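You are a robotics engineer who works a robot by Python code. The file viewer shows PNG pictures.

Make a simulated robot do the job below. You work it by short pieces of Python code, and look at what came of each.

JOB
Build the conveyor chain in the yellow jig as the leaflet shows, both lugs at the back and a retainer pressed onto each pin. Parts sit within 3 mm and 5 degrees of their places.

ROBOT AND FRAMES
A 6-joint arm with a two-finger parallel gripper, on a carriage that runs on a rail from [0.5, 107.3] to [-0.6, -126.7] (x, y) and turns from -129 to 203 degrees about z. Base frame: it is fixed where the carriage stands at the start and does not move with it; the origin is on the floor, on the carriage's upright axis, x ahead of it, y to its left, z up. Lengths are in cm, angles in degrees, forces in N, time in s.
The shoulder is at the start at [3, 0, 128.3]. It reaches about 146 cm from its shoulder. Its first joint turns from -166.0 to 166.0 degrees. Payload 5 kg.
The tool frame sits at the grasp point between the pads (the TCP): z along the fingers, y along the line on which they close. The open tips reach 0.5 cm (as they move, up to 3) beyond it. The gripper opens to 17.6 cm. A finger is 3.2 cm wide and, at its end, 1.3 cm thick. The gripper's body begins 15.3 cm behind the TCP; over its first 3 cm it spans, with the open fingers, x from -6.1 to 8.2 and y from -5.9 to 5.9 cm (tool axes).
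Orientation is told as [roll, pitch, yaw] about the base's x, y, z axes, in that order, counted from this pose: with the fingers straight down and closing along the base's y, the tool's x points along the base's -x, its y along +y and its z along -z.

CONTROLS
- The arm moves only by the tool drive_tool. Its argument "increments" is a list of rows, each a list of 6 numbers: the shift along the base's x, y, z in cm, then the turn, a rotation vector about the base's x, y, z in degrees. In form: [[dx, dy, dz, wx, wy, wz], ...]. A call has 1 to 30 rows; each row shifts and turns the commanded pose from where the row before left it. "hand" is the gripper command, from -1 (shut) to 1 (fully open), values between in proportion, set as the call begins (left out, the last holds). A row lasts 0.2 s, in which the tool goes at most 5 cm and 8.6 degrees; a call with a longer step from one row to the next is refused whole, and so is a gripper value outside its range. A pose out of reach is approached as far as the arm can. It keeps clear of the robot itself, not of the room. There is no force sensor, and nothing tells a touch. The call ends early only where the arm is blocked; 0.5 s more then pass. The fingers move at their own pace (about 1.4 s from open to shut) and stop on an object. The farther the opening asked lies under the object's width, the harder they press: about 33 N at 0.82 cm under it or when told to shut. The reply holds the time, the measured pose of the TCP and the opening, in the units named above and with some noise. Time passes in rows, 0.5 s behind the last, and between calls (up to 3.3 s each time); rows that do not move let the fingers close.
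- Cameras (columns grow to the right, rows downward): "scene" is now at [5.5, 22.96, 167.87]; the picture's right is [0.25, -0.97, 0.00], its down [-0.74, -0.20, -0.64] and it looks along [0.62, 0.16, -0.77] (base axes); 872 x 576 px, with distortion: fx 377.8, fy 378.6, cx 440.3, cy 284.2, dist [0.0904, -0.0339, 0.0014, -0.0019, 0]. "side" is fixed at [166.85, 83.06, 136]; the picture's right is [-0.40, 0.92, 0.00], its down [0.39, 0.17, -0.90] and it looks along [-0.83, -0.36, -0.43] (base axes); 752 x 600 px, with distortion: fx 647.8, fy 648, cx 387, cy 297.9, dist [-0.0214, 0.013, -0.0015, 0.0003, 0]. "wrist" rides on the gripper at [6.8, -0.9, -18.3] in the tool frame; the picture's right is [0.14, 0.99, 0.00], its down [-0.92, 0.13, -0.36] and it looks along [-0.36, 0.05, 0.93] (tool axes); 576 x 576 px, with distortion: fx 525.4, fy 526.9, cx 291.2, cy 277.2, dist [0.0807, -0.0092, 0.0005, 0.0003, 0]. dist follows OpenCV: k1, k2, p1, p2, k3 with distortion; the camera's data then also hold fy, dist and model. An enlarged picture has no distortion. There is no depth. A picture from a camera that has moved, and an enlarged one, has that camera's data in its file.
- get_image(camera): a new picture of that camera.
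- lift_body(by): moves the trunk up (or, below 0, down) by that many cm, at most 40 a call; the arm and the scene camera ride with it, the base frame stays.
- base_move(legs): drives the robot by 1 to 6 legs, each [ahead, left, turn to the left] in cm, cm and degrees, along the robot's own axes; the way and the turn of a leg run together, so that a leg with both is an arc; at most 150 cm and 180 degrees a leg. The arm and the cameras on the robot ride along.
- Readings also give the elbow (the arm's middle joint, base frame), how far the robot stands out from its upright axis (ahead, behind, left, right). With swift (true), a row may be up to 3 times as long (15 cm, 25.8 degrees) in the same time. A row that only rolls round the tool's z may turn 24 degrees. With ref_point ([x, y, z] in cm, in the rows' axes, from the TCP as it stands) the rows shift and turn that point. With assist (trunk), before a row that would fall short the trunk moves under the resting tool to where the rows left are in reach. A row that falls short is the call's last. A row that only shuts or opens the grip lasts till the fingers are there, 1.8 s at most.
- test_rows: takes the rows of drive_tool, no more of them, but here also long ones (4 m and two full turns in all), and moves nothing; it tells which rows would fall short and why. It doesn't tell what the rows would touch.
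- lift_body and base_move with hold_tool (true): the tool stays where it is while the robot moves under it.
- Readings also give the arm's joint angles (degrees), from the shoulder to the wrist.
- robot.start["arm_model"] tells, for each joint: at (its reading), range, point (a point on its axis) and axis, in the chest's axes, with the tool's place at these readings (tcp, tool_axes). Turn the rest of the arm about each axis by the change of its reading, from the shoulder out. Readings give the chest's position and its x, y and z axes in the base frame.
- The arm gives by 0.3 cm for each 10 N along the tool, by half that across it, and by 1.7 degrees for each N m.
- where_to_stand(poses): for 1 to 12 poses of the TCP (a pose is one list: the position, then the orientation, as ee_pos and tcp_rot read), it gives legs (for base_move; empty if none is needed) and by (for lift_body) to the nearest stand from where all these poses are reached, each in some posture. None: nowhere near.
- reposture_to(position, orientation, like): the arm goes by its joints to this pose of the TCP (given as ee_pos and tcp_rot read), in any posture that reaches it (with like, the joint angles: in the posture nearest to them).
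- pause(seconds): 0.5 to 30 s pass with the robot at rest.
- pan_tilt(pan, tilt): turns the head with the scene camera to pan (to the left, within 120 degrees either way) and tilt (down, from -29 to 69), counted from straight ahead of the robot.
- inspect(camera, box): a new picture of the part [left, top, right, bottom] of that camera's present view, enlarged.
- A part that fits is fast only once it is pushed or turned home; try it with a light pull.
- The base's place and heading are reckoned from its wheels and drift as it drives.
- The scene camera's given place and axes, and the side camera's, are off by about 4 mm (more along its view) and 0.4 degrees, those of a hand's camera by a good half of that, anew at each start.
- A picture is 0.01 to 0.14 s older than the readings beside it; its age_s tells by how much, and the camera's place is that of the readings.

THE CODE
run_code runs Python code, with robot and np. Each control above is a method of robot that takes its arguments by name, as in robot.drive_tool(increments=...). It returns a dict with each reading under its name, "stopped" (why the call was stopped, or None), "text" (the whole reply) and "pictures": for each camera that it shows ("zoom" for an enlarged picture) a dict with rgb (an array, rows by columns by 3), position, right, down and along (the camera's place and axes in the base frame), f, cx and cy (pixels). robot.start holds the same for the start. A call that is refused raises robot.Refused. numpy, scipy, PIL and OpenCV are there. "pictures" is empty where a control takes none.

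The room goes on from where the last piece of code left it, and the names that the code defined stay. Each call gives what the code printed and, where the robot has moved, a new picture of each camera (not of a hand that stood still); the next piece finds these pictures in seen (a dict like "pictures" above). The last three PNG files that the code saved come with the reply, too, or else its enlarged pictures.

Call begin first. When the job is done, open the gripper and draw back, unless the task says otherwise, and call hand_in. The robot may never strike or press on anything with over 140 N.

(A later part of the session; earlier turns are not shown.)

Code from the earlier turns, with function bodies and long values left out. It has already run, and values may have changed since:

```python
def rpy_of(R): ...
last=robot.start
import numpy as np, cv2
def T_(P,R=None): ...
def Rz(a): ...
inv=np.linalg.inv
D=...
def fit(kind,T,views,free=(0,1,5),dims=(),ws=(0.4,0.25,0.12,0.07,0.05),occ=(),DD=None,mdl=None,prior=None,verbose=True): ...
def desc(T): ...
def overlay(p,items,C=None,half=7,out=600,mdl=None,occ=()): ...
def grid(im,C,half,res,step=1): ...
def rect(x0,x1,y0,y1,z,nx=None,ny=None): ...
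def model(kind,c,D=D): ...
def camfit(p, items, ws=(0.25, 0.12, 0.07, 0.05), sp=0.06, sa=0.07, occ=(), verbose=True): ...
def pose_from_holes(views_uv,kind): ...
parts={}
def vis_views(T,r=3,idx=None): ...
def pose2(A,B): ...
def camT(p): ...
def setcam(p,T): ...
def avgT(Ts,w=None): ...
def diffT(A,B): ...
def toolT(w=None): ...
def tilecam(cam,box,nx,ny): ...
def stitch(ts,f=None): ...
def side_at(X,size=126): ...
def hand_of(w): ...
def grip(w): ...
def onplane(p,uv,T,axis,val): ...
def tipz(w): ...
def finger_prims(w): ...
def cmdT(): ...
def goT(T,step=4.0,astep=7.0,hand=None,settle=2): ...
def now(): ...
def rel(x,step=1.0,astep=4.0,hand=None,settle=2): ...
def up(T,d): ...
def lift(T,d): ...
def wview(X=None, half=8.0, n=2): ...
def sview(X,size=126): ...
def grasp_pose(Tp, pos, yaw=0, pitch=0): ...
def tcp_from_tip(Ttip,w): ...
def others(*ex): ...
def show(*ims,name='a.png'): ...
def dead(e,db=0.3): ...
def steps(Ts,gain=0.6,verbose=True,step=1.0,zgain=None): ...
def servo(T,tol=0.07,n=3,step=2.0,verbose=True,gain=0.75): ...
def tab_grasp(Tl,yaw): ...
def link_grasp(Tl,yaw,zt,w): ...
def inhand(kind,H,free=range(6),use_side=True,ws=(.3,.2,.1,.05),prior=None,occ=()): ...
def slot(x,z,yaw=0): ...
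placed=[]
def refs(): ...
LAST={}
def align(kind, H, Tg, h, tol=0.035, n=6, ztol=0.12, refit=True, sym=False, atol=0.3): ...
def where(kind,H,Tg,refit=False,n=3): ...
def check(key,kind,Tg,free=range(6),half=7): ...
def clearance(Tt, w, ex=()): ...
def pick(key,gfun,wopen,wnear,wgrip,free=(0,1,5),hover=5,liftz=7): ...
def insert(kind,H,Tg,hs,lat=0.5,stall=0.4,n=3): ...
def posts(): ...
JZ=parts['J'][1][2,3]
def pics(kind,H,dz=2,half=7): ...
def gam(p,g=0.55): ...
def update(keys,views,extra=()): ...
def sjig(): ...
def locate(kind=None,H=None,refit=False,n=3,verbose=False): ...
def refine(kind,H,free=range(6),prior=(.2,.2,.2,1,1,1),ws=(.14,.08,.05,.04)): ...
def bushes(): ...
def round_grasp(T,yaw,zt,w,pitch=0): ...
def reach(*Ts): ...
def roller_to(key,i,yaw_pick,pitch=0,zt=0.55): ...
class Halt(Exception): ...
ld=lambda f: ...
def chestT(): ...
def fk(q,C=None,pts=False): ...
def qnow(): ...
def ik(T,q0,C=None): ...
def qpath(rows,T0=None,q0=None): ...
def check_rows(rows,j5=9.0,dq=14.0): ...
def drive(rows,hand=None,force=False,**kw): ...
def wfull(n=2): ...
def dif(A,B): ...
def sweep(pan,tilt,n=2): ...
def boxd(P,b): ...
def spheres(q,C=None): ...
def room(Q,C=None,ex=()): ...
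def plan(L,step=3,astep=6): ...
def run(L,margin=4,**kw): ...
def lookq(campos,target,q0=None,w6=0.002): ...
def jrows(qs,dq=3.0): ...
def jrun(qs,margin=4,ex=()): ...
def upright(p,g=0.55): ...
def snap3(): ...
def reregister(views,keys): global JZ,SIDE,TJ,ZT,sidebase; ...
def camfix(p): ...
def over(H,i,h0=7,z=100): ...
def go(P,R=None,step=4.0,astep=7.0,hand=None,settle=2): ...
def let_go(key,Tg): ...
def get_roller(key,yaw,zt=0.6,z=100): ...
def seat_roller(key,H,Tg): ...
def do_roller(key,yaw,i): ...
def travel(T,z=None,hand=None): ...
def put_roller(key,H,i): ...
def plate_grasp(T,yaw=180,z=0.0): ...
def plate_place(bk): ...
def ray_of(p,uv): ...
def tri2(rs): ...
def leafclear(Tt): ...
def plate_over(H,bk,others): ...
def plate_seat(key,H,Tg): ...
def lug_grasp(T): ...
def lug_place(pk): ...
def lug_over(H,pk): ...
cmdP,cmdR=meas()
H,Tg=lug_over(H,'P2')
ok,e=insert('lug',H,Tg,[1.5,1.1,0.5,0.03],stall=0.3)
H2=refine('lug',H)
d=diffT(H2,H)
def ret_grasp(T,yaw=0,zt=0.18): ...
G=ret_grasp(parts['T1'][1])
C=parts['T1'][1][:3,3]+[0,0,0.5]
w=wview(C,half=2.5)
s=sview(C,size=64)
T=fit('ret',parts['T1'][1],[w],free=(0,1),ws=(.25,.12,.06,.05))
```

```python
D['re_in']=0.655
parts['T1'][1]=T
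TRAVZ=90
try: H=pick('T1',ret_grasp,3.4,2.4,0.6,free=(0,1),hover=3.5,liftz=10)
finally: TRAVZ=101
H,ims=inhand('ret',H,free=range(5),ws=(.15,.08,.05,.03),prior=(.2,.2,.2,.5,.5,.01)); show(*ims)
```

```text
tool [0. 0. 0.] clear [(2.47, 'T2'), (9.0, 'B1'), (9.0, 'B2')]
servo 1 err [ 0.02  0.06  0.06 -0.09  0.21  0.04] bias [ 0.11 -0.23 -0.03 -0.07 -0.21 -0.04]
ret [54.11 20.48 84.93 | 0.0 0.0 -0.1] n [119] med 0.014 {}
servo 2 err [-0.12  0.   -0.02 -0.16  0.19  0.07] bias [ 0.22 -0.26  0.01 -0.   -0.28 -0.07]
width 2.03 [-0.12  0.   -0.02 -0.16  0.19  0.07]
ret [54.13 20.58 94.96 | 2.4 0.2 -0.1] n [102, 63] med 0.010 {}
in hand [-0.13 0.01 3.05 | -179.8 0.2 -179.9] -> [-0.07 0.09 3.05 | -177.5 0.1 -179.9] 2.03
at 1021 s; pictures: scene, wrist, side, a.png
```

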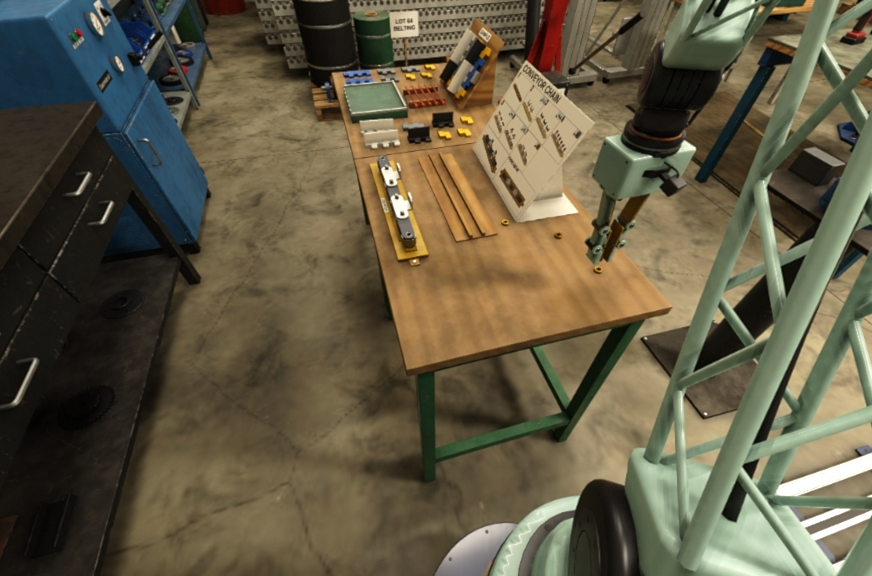

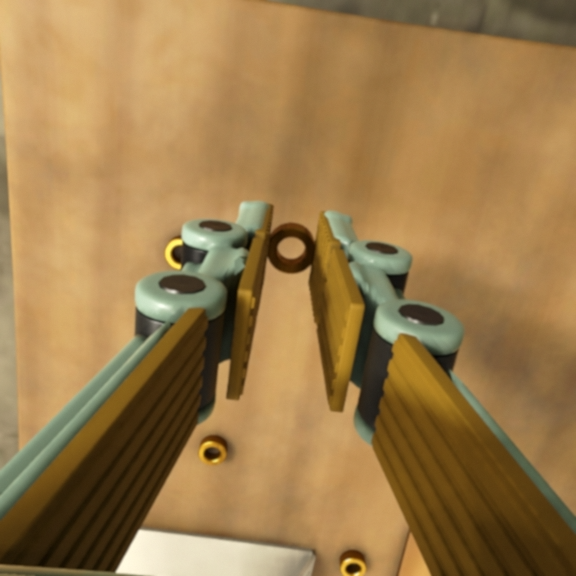

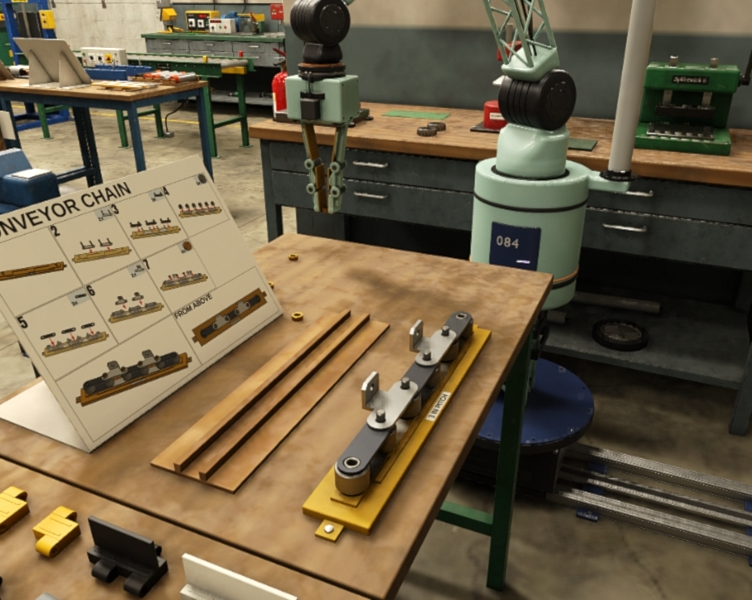

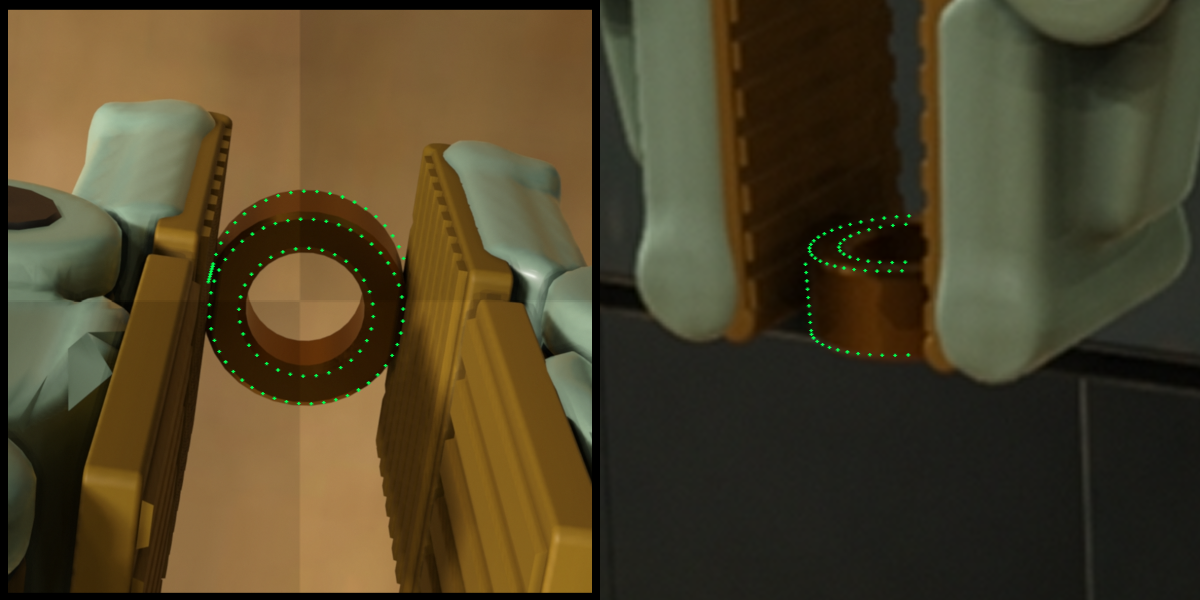

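```python
Hlev=T_(H[:3,3],(inv(ret_grasp(np.eye(4))))[:3,:3]); H=Hlev; print(desc(H))
def ret_place(i,yaw):
    p=posts()[i]; return T_([p[0],p[1],JZ+4.53],Rz(yaw))
Tg=ret_place(4,22); Gt=Tg@inv(H); print(rpy_of(Gt[:3,:3]),clearance(Gt,2.0,['T1']),clearance(Gt,3.2,['T1']),ik(Gt,qnow()))
go([70,44,101],[0,0,0],step=3); travel(lift(Gt,5),z=101); servo(lift(Gt,5),n=1)
assert abs(last['grip_width']-2.0)<0.12
Tt,_=locate('ret',H); oc=[(Tt@H,model('ret',np.zeros(3),D)[1])]
update(['P1','L1'],[LAST['w'],sview(parts['P1'][1][:3,3]+[0,0,4],size=130)],extra=oc)
H=refine('ret',H,free=range(3),ws=(.1,.06,.04,.03))
H5=refine('ret',H,free=range(5),prior=(.2,.2,.2,2,2,1),ws=(.06,.04,.03))
show(*pics('ret',H,dz=0,half=3))
```

```text
[-0.07 0.09 3.05 | 180.0 0.0 180.0]
[ 0.  0. 22.] [(0.11, 'L1'), (0.35, 'P1'), (0.62, 'I3')] [(0.03, 'L1'), (0.54, 'I3'), (0.63, 'B3')] (array([ -3.86,  64.24,  43.27,  -0.  ,  72.48, -18.83]), np.float64(4.992101395373538e-06))
servo 1 err [-0.02  0.04 -0.09  0.09  0.16  0.2 ] bias [ 0.14 -0.27  0.22 -0.09 -0.25 -0.24]
   P1 [7.64 -0.04 0.12 | -0.0 0.1 0.1] moved [ 0.    0.01 -0.28]
   L1 [7.68 -0.06 4.04 | 0.2 0.0 -179.7] moved [0.   0.   0.06]
ret [109.74 57.29 95.43 | 0.1 0.1 22.2] n [115, 107] med 0.007 {}
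in hand [-0.07 0.09 3.05 | 180.0 0.0 180.0] -> [-0.06 0.04 3.05 | -180.0 0.0 -180.0] 2.03 vis-read [0.04 0.01 0.02]
ret [109.74 57.30 95.43 | 0.5 -0.2 22.2] n [117, 107] med 0.006 {}
in hand [-0.06 0.04 3.05 | -180.0 0.0 -180.0] -> [-0.06 0.04 3.05 | -179.6 0.4 180.0] 2.03 vis-read [0.04 0.01 0.02]
at 1028 s; pictures: scene, wrist, side, a.png
```

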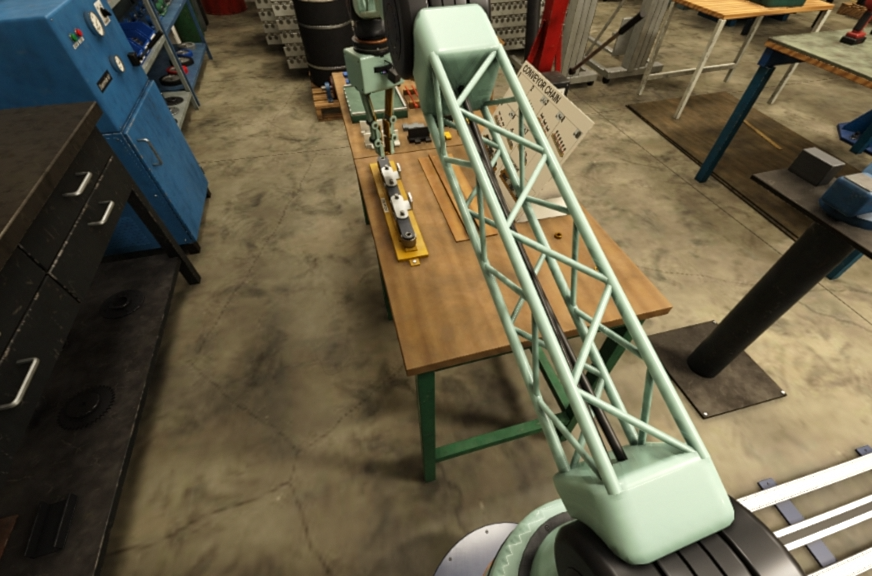

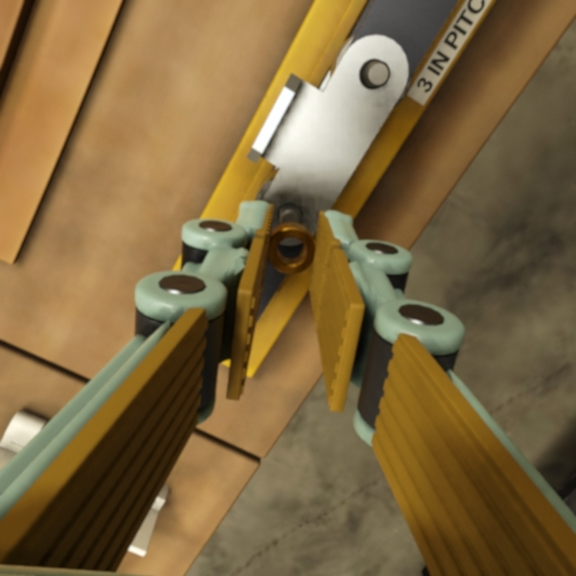

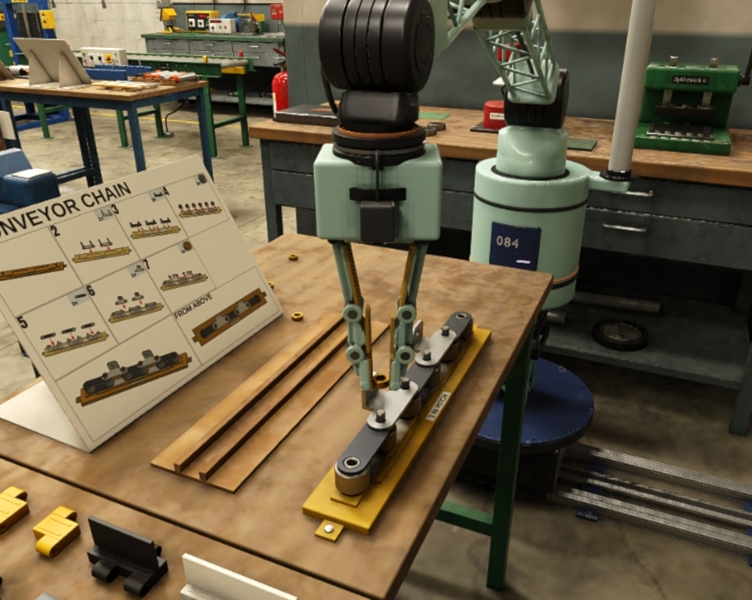

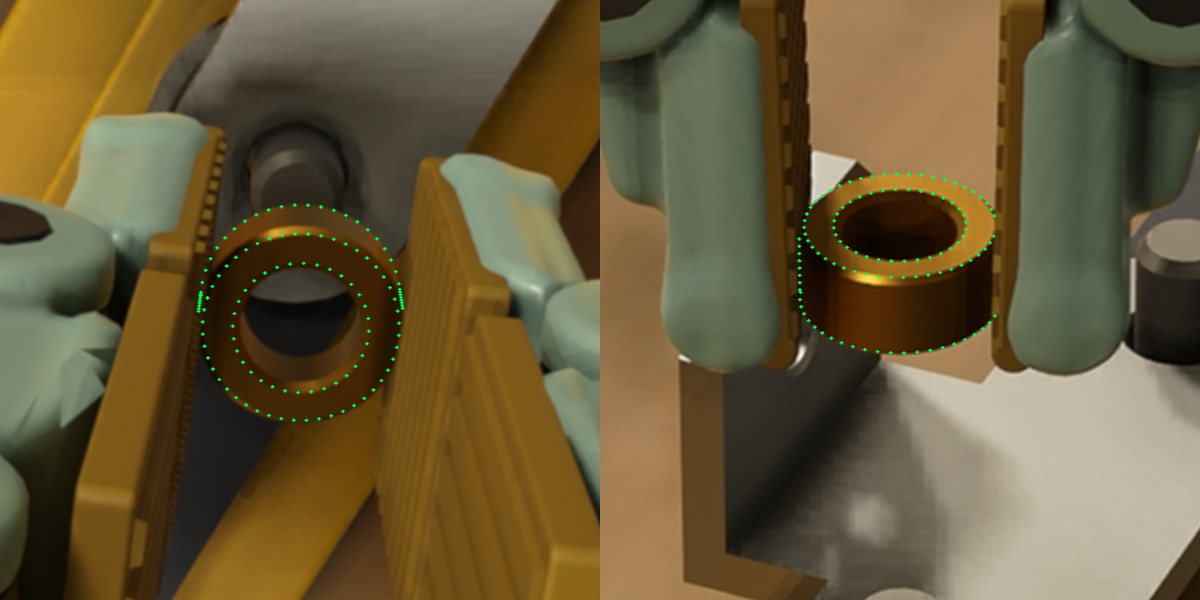

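```python
Tg=ret_place(4,22); Gt=Tg@inv(H)
print([clearance(lift(Gt,h),w_,['T1','P1','I3','B3'])[0] for h in(0.6,1.2) for w_ in(2.0,3.2)])
steps([lift(Gt,d) for d in(2.6,1.7)],verbose=False)
H=align('ret',H,Tg,1.5,tol=0.035,n=8,refit=False,sym=True,ztol=0.12)
show(*pics('ret',H,dz=0,half=3))
```

```text
[(0.71, 'L1'), (0.63, 'L1'), (0.79, 'L1'), (0.75, 'L1')]
  align 0 err [ 0.14  0.1   0.21  0.03  0.3  -0.  ] vis-read [ 0.11 -0.    0.02]
  align 1 err [ 0.01  0.01  0.06  0.03  0.19 -0.  ] vis-read [0.09 0.04 0.01]
at 1031 s; pictures: scene, wrist, side, a.png
```

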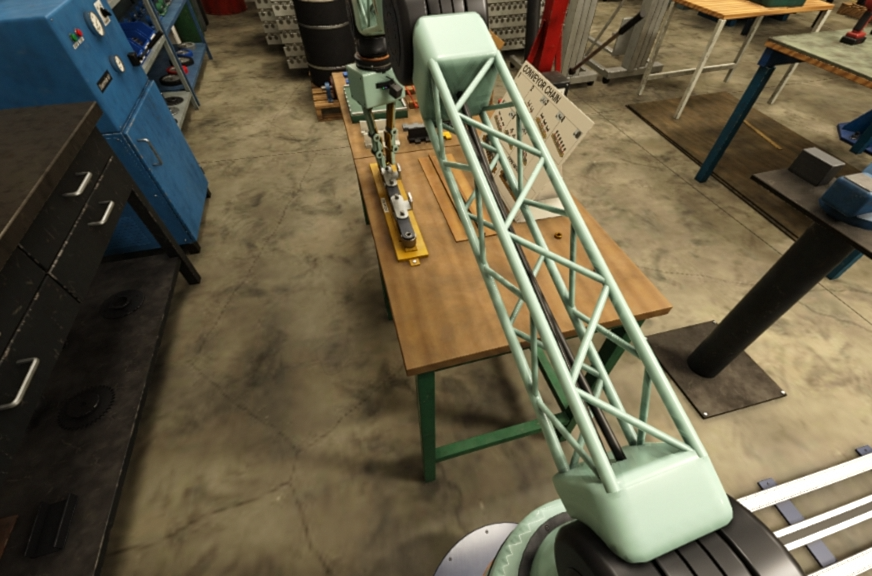

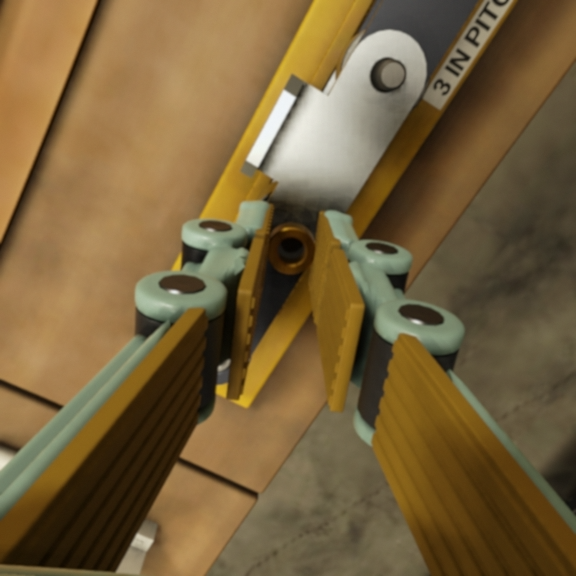

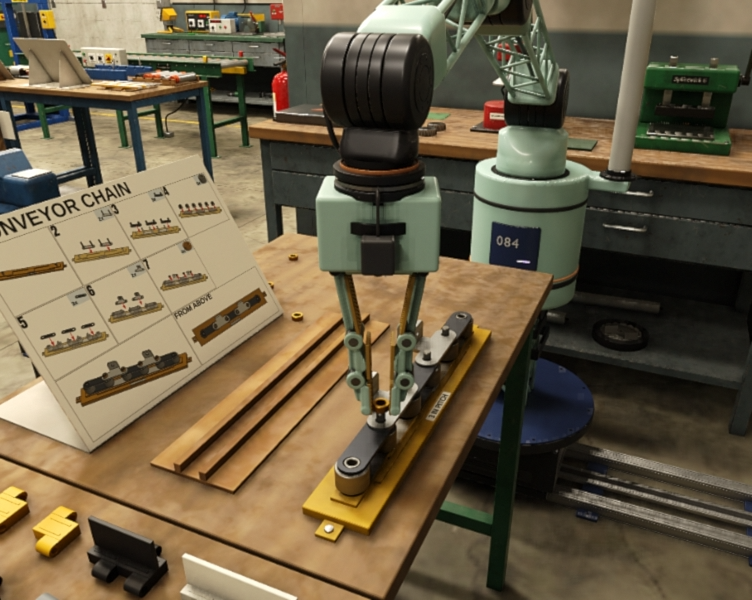

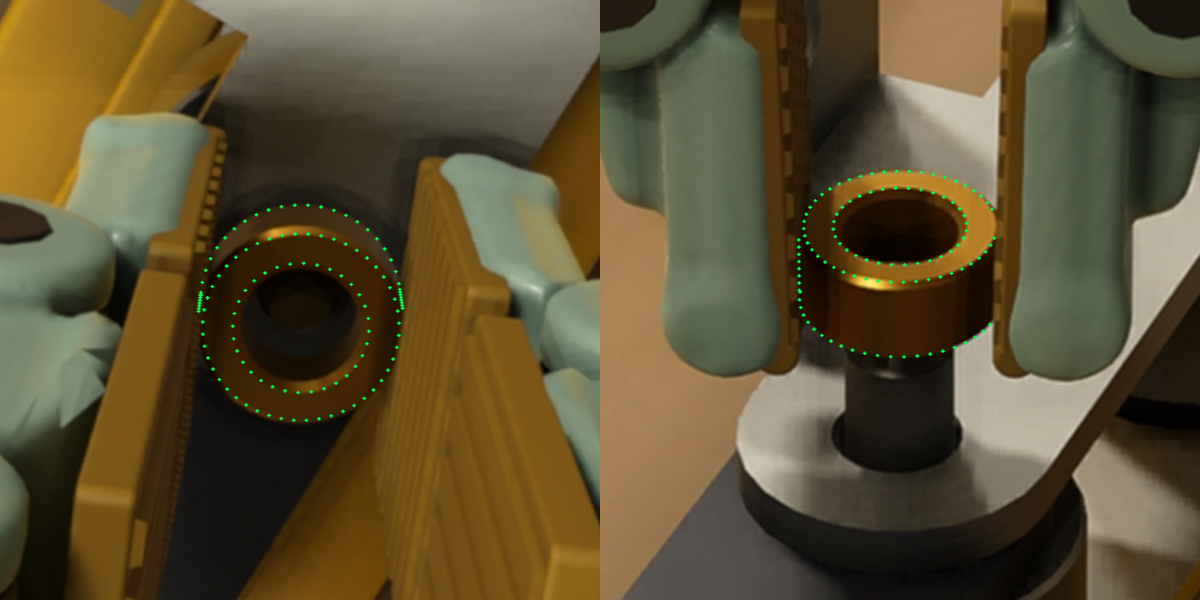

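```python
def ringfit(T0,free=(0,1,2),ws=(.12,.06,.04,.03),verbose=False):
    Tt,_=locate(); w=LAST['w']; s=sview(T0[:3,3]+[0,0,0.4],size=64); s['occ']=w['occ']; LAST['s']=s
    oc=[(parts[j][1],model(parts[j][0],np.zeros(3),D)[1]) for j in ['J']+placed if parts[j][0] in('pin','lug')]
    T=fit('ret',T0,[w,s],free=free,ws=ws,prior=(.3,.3,.3,3,3,1),occ=oc,verbose=verbose)
    return Tt,T
def press(H,Tg,dzs,fmax=20,b0=None,lat=0.0):
    if b0 is None: b0=diffT(cmdT(),locate()[0])[2]
    for dz in dzs:
        rel([0,0,-dz],step=0.15)
        Tt,_=locate(); Tt,T=ringfit(Tt@H); H=inv(Tt)@T
        F=(b0-diffT(cmdT(),Tt)[2])/0.03; e=diffT(T,Tg)
        print('dz',dz,'ring-place',e[:3],'in hand',np.round(H[:3,3],2),'F %.0f'%F,'w',last['grip_width'],'tool tilt',diffT(Tt,cmdT())[3:5])
        if F>fmax: break
    return H,b0,F,e
H,b0,F,e=press(H,Tg,[0.3,0.2,0.2,0.2,0.2,0.2,0.2,0.2],fmax=18)
show(*pics('ret',H,dz=0,half=3))
```

```text
dz 0.3 ring-place [-0.02 -0.02  1.27] in hand [-0.05  0.04  3.04] F 1 w 2.03 tool tilt [0.04 0.34]
dz 0.2 ring-place [-0.01 -0.02  1.03] in hand [-0.07  0.04  3.08] F 1 w 2.03 tool tilt [0.05 0.29]
dz 0.2 ring-place [-0.01 -0.02  0.93] in hand [-0.06  0.04  3.06] F 3 w 2.03 tool tilt [0.01 0.35]
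dz 0.2 ring-place [-0.   -0.02  0.7 ] in hand [-0.06  0.04  3.06] F 3 w 2.03 tool tilt [0.04 0.36]
dz 0.2 ring-place [-0.03  0.    0.5 ] in hand [-0.06  0.04  3.06] F 3 w 2.03 tool tilt [0.05 0.32]
dz 0.2 ring-place [-0.1  -0.05  0.24] in hand [-0.1  -0.    3.13] F 3 w 2.03 tool tilt [0.06 0.15]
dz 0.2 ring-place [-0.04 -0.02  0.12] in hand [-0.06  0.04  3.06] F 3 w 2.03 tool tilt [0.09 0.11]
dz 0.2 ring-place [ 0.01 -0.02  0.07] in hand [-0.06  0.03  3.06] F 8 w 2.03 tool tilt [ 0.12 -0.06]
at 1038 s; pictures: scene, wrist, side, a.png
```

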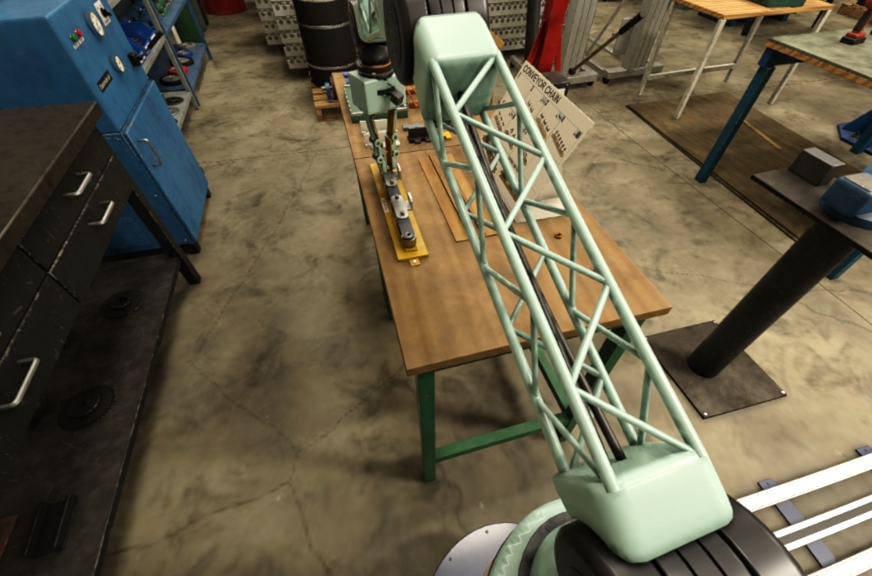

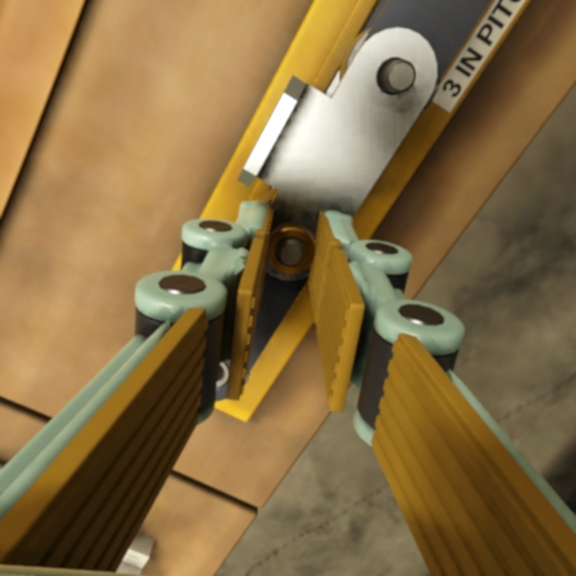

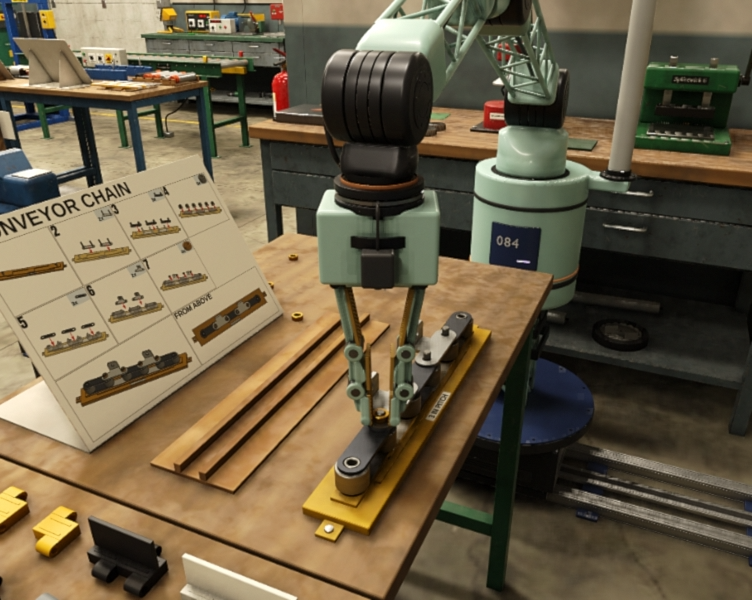

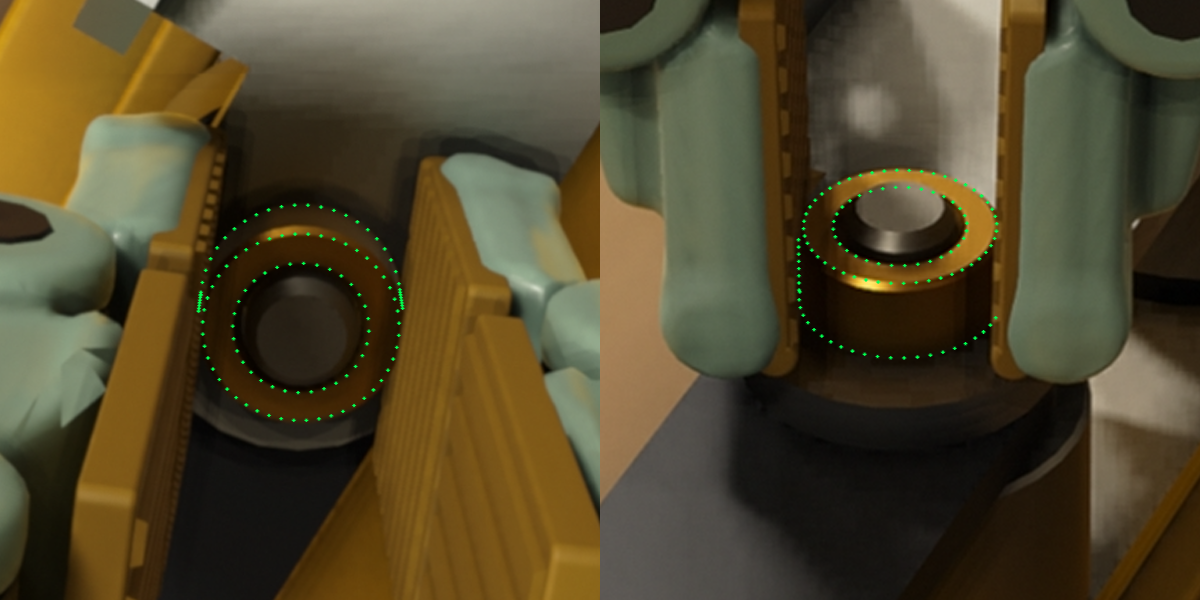

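```python
H,b0,F,e=press(H,Tg,[0.2]*6,fmax=33,b0=b0)
show(*pics('ret',H,dz=0,half=3))
```

```text
dz 0.2 ring-place [ 0.01 -0.01  0.11] in hand [-0.06  0.04  3.05] F 16 w 2.03 tool tilt [ 0.15 -0.05]
dz 0.2 ring-place [ 0.01 -0.    0.1 ] in hand [-0.06  0.04  3.05] F 22 w 2.03 tool tilt [ 0.1  -0.05]
dz 0.2 ring-place [0.01 0.   0.1 ] in hand [-0.06  0.04  3.05] F 29 w 2.03 tool tilt [0.12 0.05]
dz 0.2 ring-place [0.01 0.   0.1 ] in hand [-0.06  0.04  2.98] F 33 w 2.03 tool tilt [0.19 0.02]
at 1042 s; pictures: scene, wrist, side, a.png
```

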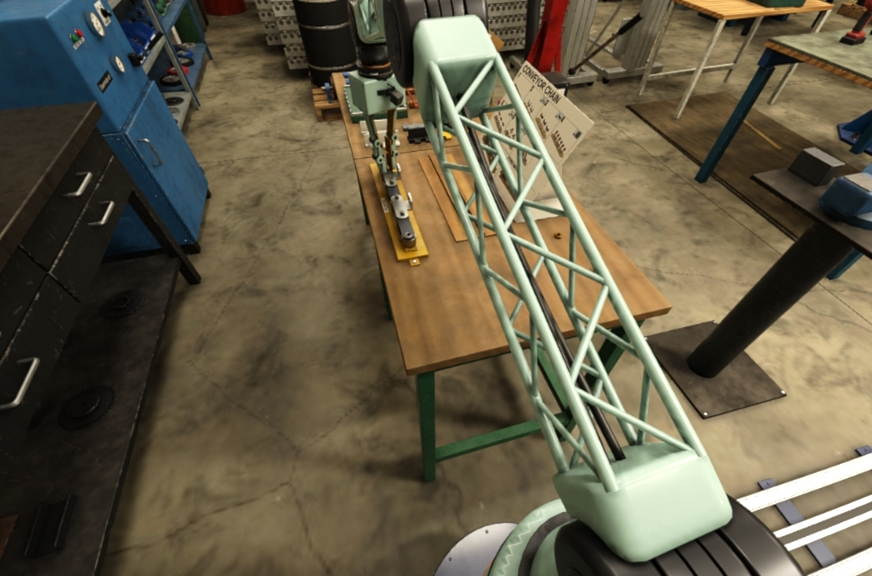

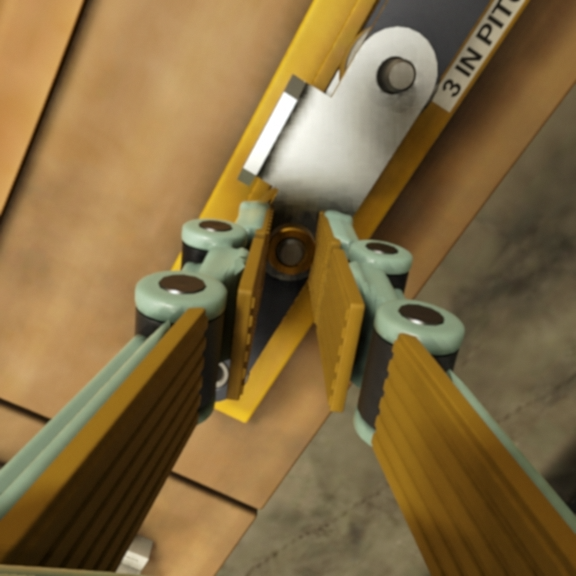

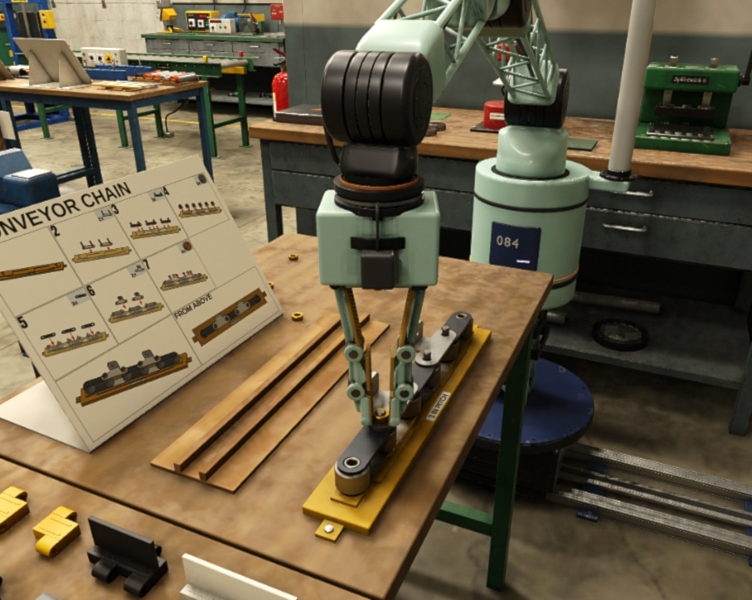

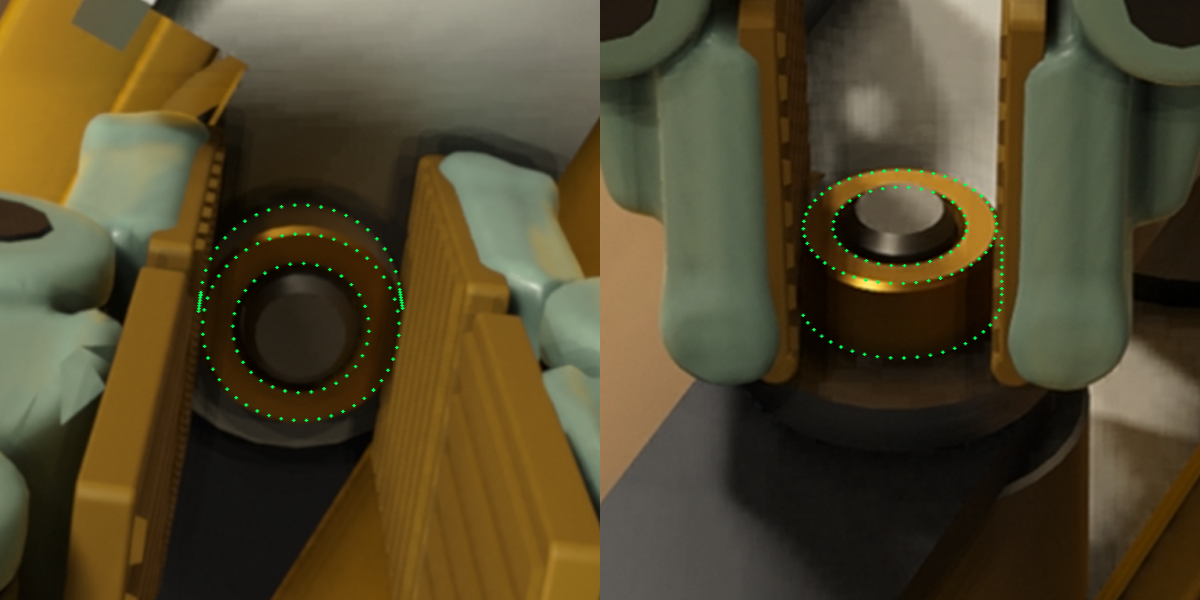

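```python
shots=[]
def snap(C): 
    s=sview(C,size=64); return overlay(s,[],C=C,half=2.2,out=450)
C=Tg[:3,3]+[0,0,0.4]
shots.append(snap(C))
H,b0,F,e=press(H,Tg,[-0.5,-0.4],fmax=100,b0=b0); shots.append(snap(C))
H,b0,F,e=press(H,Tg,[-0.15,-0.15],fmax=100,b0=b0); shots.append(snap(C))
H,b0,F,e=press(H,Tg,[-0.15],fmax=100,b0=b0); shots.append(snap(C))
show(*shots)
```

```text
dz -0.5 ring-place [-0.07 -0.03  0.04] in hand [-0.09  0.    3.05] F 17 w 2.03 tool tilt [ 0.27 -0.07]
dz -0.4 ring-place [-0.07 -0.03  0.04] in hand [-0.09  0.    3.05] F 4 w 2.03 tool tilt [ 0.28 -0.04]
dz -0.15 ring-place [0.01 0.   0.11] in hand [-0.06  0.04  2.96] F -2 w 2.03 tool tilt [0.2  0.31]
dz -0.15 ring-place [0.01 0.   0.11] in hand [-0.06  0.04  2.96] F -7 w 2.03 tool tilt [0.17 0.36]
dz -0.15 ring-place [ 0.01 -0.    0.58] in hand [-0.04  0.04  2.92] F 2 w 2.03 tool tilt [0.2  0.26]
at 1047 s; pictures: scene, wrist, side, a.png
```

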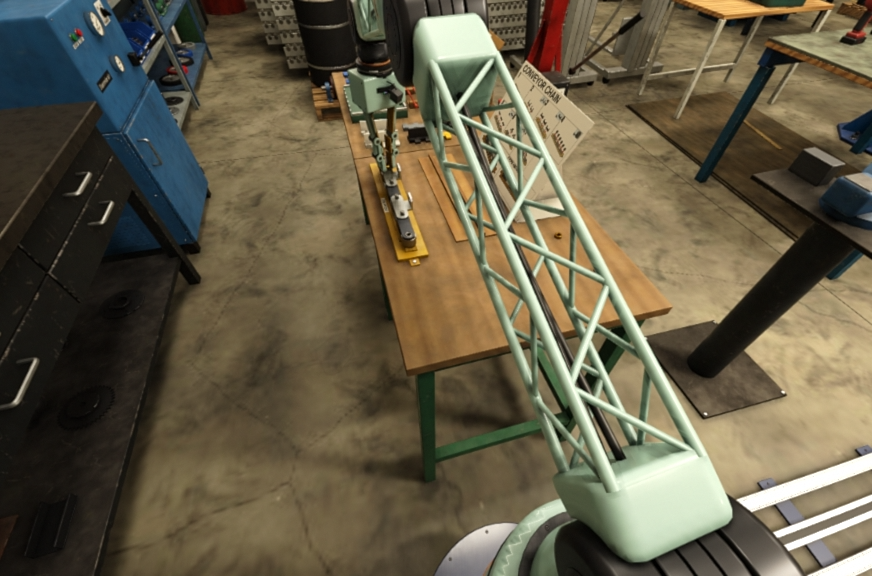

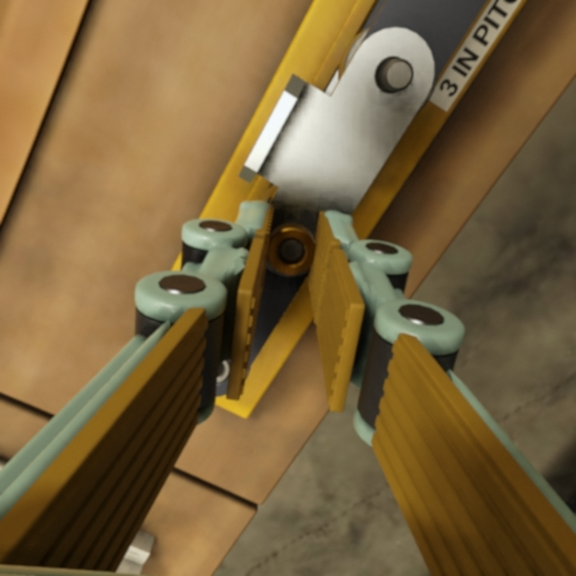

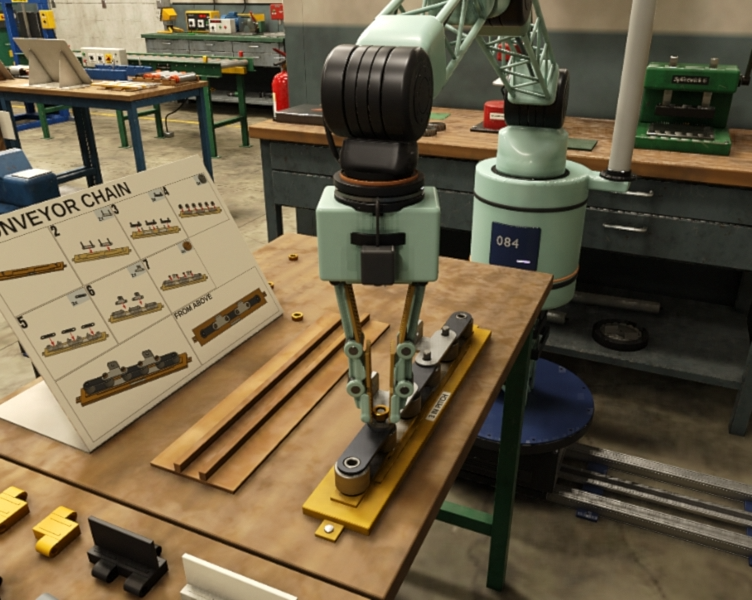

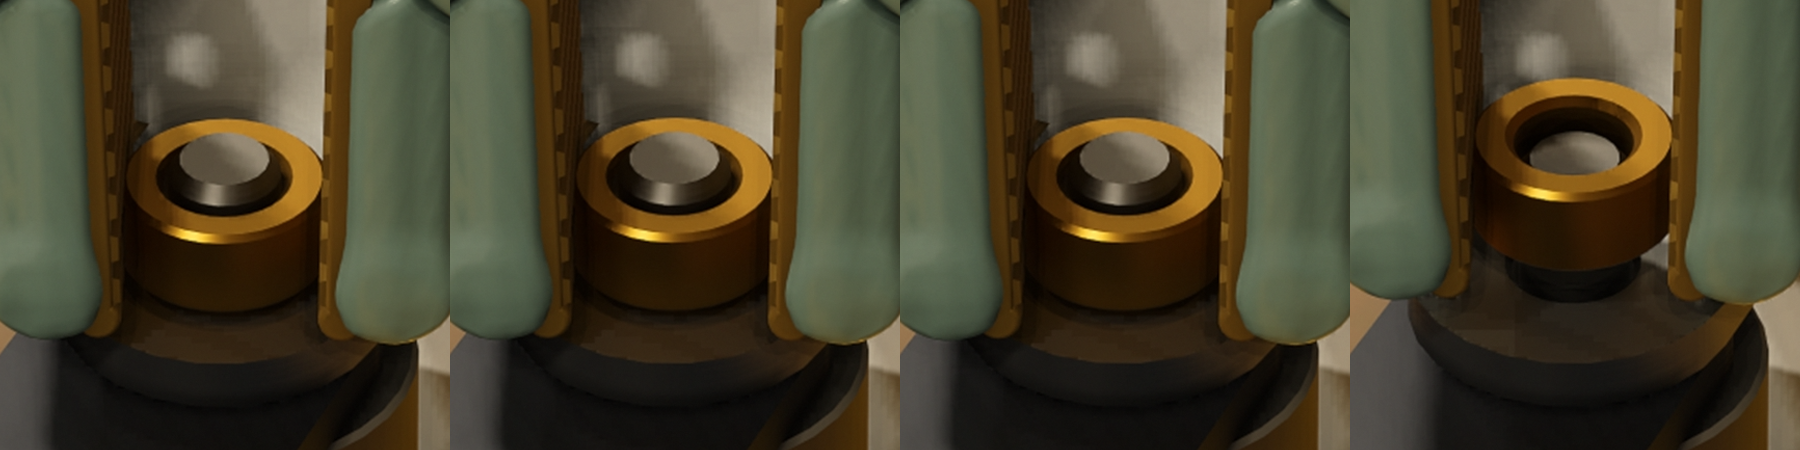

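```python
def zlog(dzs,step=0.15):
    out=[]
    for dz in dzs:
        rel([0,0,dz],step=step); Tt,_=locate(); Tn=now()
        T0=Tt@H; T0[:2,3]=Tg[:2,3]
        s=sview(C,size=64); s['occ']=LAST['w']['occ']
        T=fit('ret',T0,[s],free=(2,),ws=(.15,.06,.03),occ=[(parts['P1'][1],model('pin',np.zeros(3),D)[1])],verbose=False)
        print('dz %.2f cmd %.2f read %.2f vis %.2f ring %.3f  F %.1f'%(dz,cmdP[2],Tn[2,3],Tt[2,3],T[2,3]-Tg[2,3],(b0-(cmdP[2]-Tt[2,3]))/0.03),'lat',(cmdP-Tt[:3,3])[:2])
print(b0)
zlog([-0.15,-0.15,0.1,0.1,0.1,0.1,-0.1,-0.1])
s=sview(C,size=64); s['occ']=LAST['w']['occ']
T0=locate()[0]@H; T0[:2,3]=Tg[:2,3]
Tr,DD=fit('ret',T0,[s],free=(2,),dims=('re_h',),ws=(.08,.04,.03),occ=[(parts['P1'][1],model('pin',np.zeros(3),D)[1])])
show(gam(overlay(s,[('ret',Tr)],C=C,half=2.2,out=800)))
```

```text
0.06346124670086795
dz -0.15 cmd 93.85 read 93.85 vis 93.87 ring 0.403  F 2.5 lat [-0.07 -0.31]
dz -0.15 cmd 93.70 read 93.67 vis 93.67 ring 0.218  F 0.8 lat [ 0.08 -0.26]
dz 0.10 cmd 93.80 read 93.83 vis 93.78 ring 0.321  F 1.2 lat [-0.05 -0.27]
dz 0.10 cmd 93.90 read 93.89 vis 93.87 ring 0.425  F 1.1 lat [-0.05 -0.27]
dz 0.10 cmd 94.00 read 94.02 vis 93.99 ring 0.529  F 1.5 lat [-0.05 -0.27]
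dz 0.10 cmd 94.10 read 94.07 vis 94.07 ring 0.625  F 1.0 lat [-0.05 -0.27]
dz -0.10 cmd 94.00 read 94.02 vis 93.97 ring 0.518  F 0.8 lat [-0.05 -0.27]
dz -0.10 cmd 93.90 read 93.84 vis 93.85 ring 0.416  F 0.4 lat [-0.05 -0.27]
ret [109.72 57.28 90.90 | 0.2 0.0 22.2] n [105] med 0.011 {'re_h': 0.906}
Traceback (most recent call last):
  File "code140", line 14, in <module>
    show(gam(overlay(s,[('ret',Tr)],C=C,half=2.2,out=800)))
         ~~~^^^^^^^^^^^^^^^^^^^^^^^^^^^^^^^^^^^^^^^^^^^^^^
  File "code42", line 7, in gam
    q=dict(p); q['rgb']=(255*(p['rgb']/255.)**g).astype(np.uint8); return q
ValueError: dictionary update sequence element #0 has length 800; 2 is required
at 1053 s; pictures: scene, wrist, side, 5409_zoom.png, 5410_zoom.png, 5411_zoom.png
```

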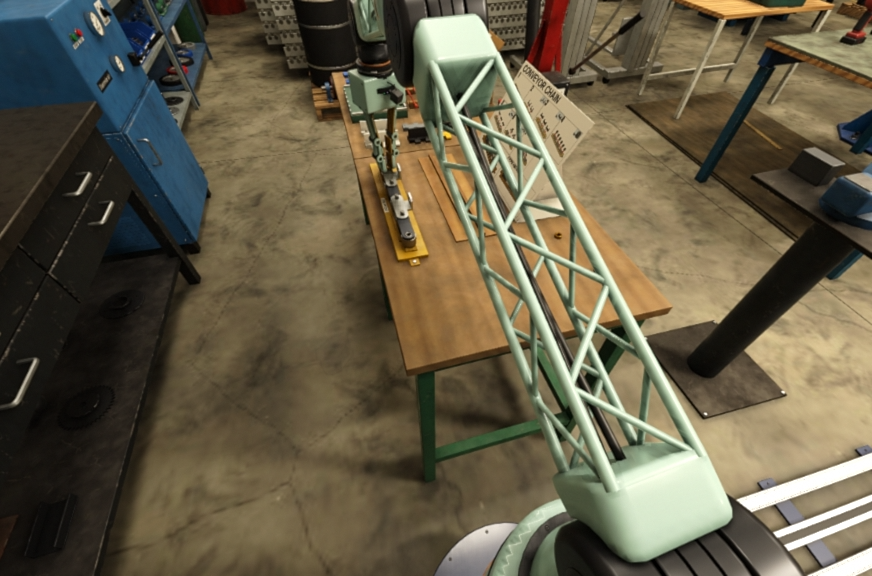

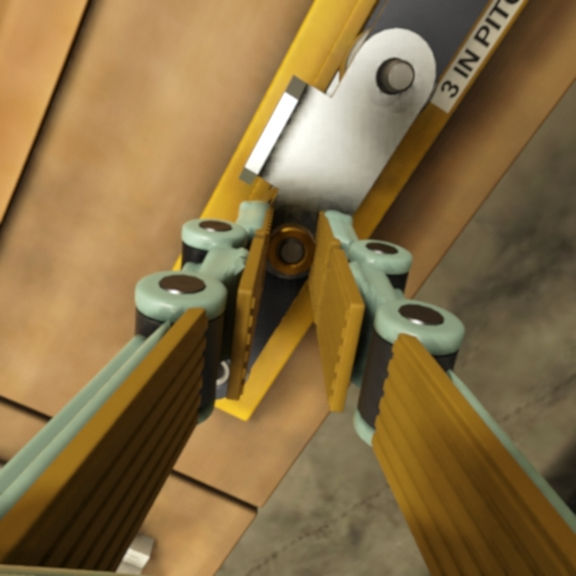

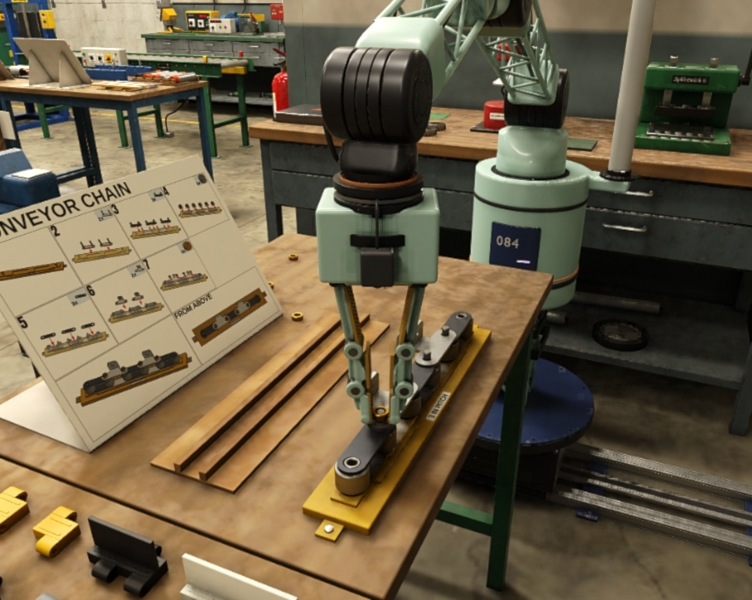

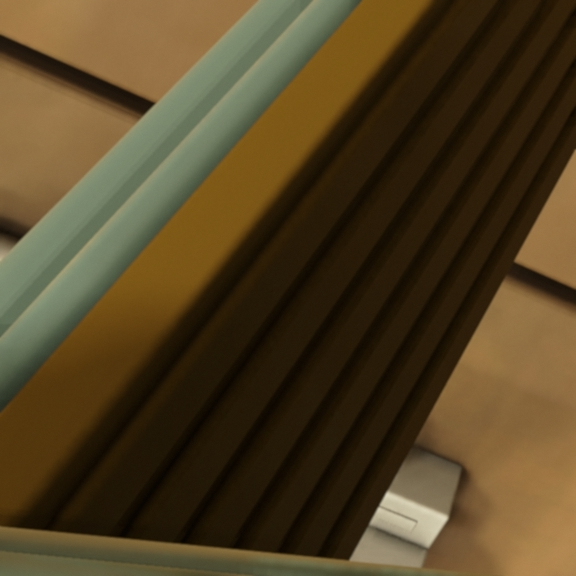

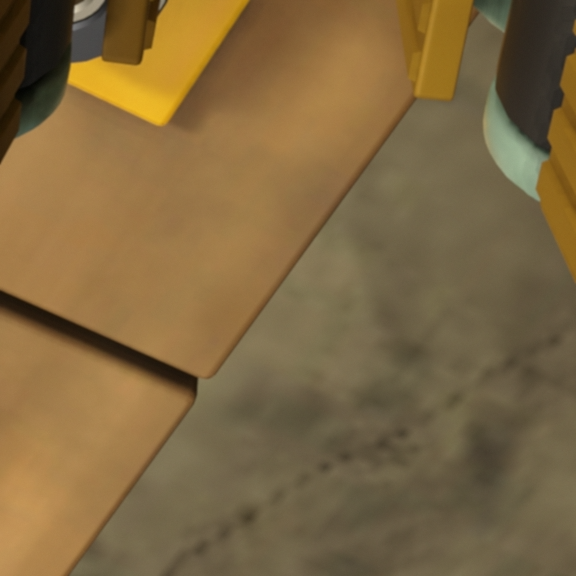

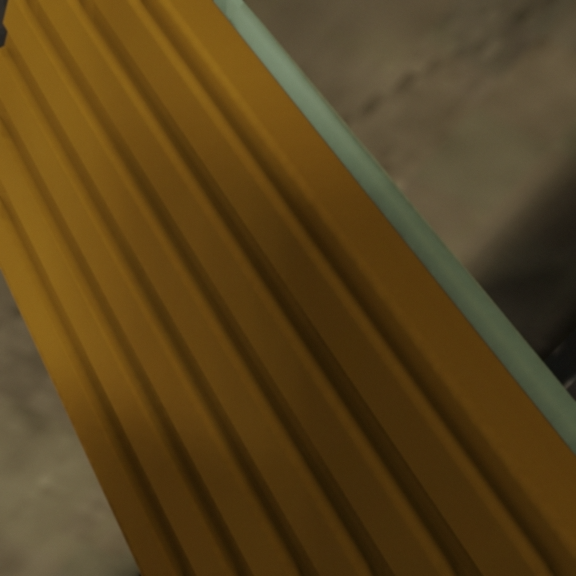

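```python
b0=0.03
zlog([-0.15,-0.07,-0.07,-0.07,-0.07,-0.1,-0.1,-0.15,-0.15,-0.15])
s=sview(C,size=64)
show(overlay(gam(s),[],C=C,half=2.2,out=800))
```

```text
dz -0.15 cmd 93.75 read 93.76 vis 93.75 ring 0.307  F 1.0 lat [-0.05 -0.27]
dz -0.07 cmd 93.68 read 93.70 vis 93.65 ring 0.203  F -0.1 lat [-0.05 -0.27]
dz -0.07 cmd 93.61 read 93.67 vis 93.59 ring 0.146  F 0.3 lat [-0.02 -0.3 ]
dz -0.07 cmd 93.54 read 93.67 vis 93.59 ring 0.152  F 2.7 lat [-0.02 -0.29]
dz -0.07 cmd 93.47 read 93.65 vis 93.58 ring 0.106  F 4.4 lat [-0.06 -0.31]
dz -0.10 cmd 93.37 read 93.65 vis 93.58 ring 0.105  F 7.7 lat [-0.06 -0.31]
dz -0.10 cmd 93.27 read 93.66 vis 93.58 ring 0.103  F 11.0 lat [-0.05 -0.31]
dz -0.15 cmd 93.12 read 93.66 vis 93.58 ring 0.103  F 16.0 lat [-0.05 -0.31]
dz -0.15 cmd 92.97 read 93.65 vis 93.57 ring 0.102  F 20.9 lat [-0.05 -0.31]
dz -0.15 cmd 92.82 read 93.66 vis 93.57 ring 0.099  F 25.8 lat [-0.05 -0.31]
at 1061 s; pictures: scene, wrist, side, a.png
```

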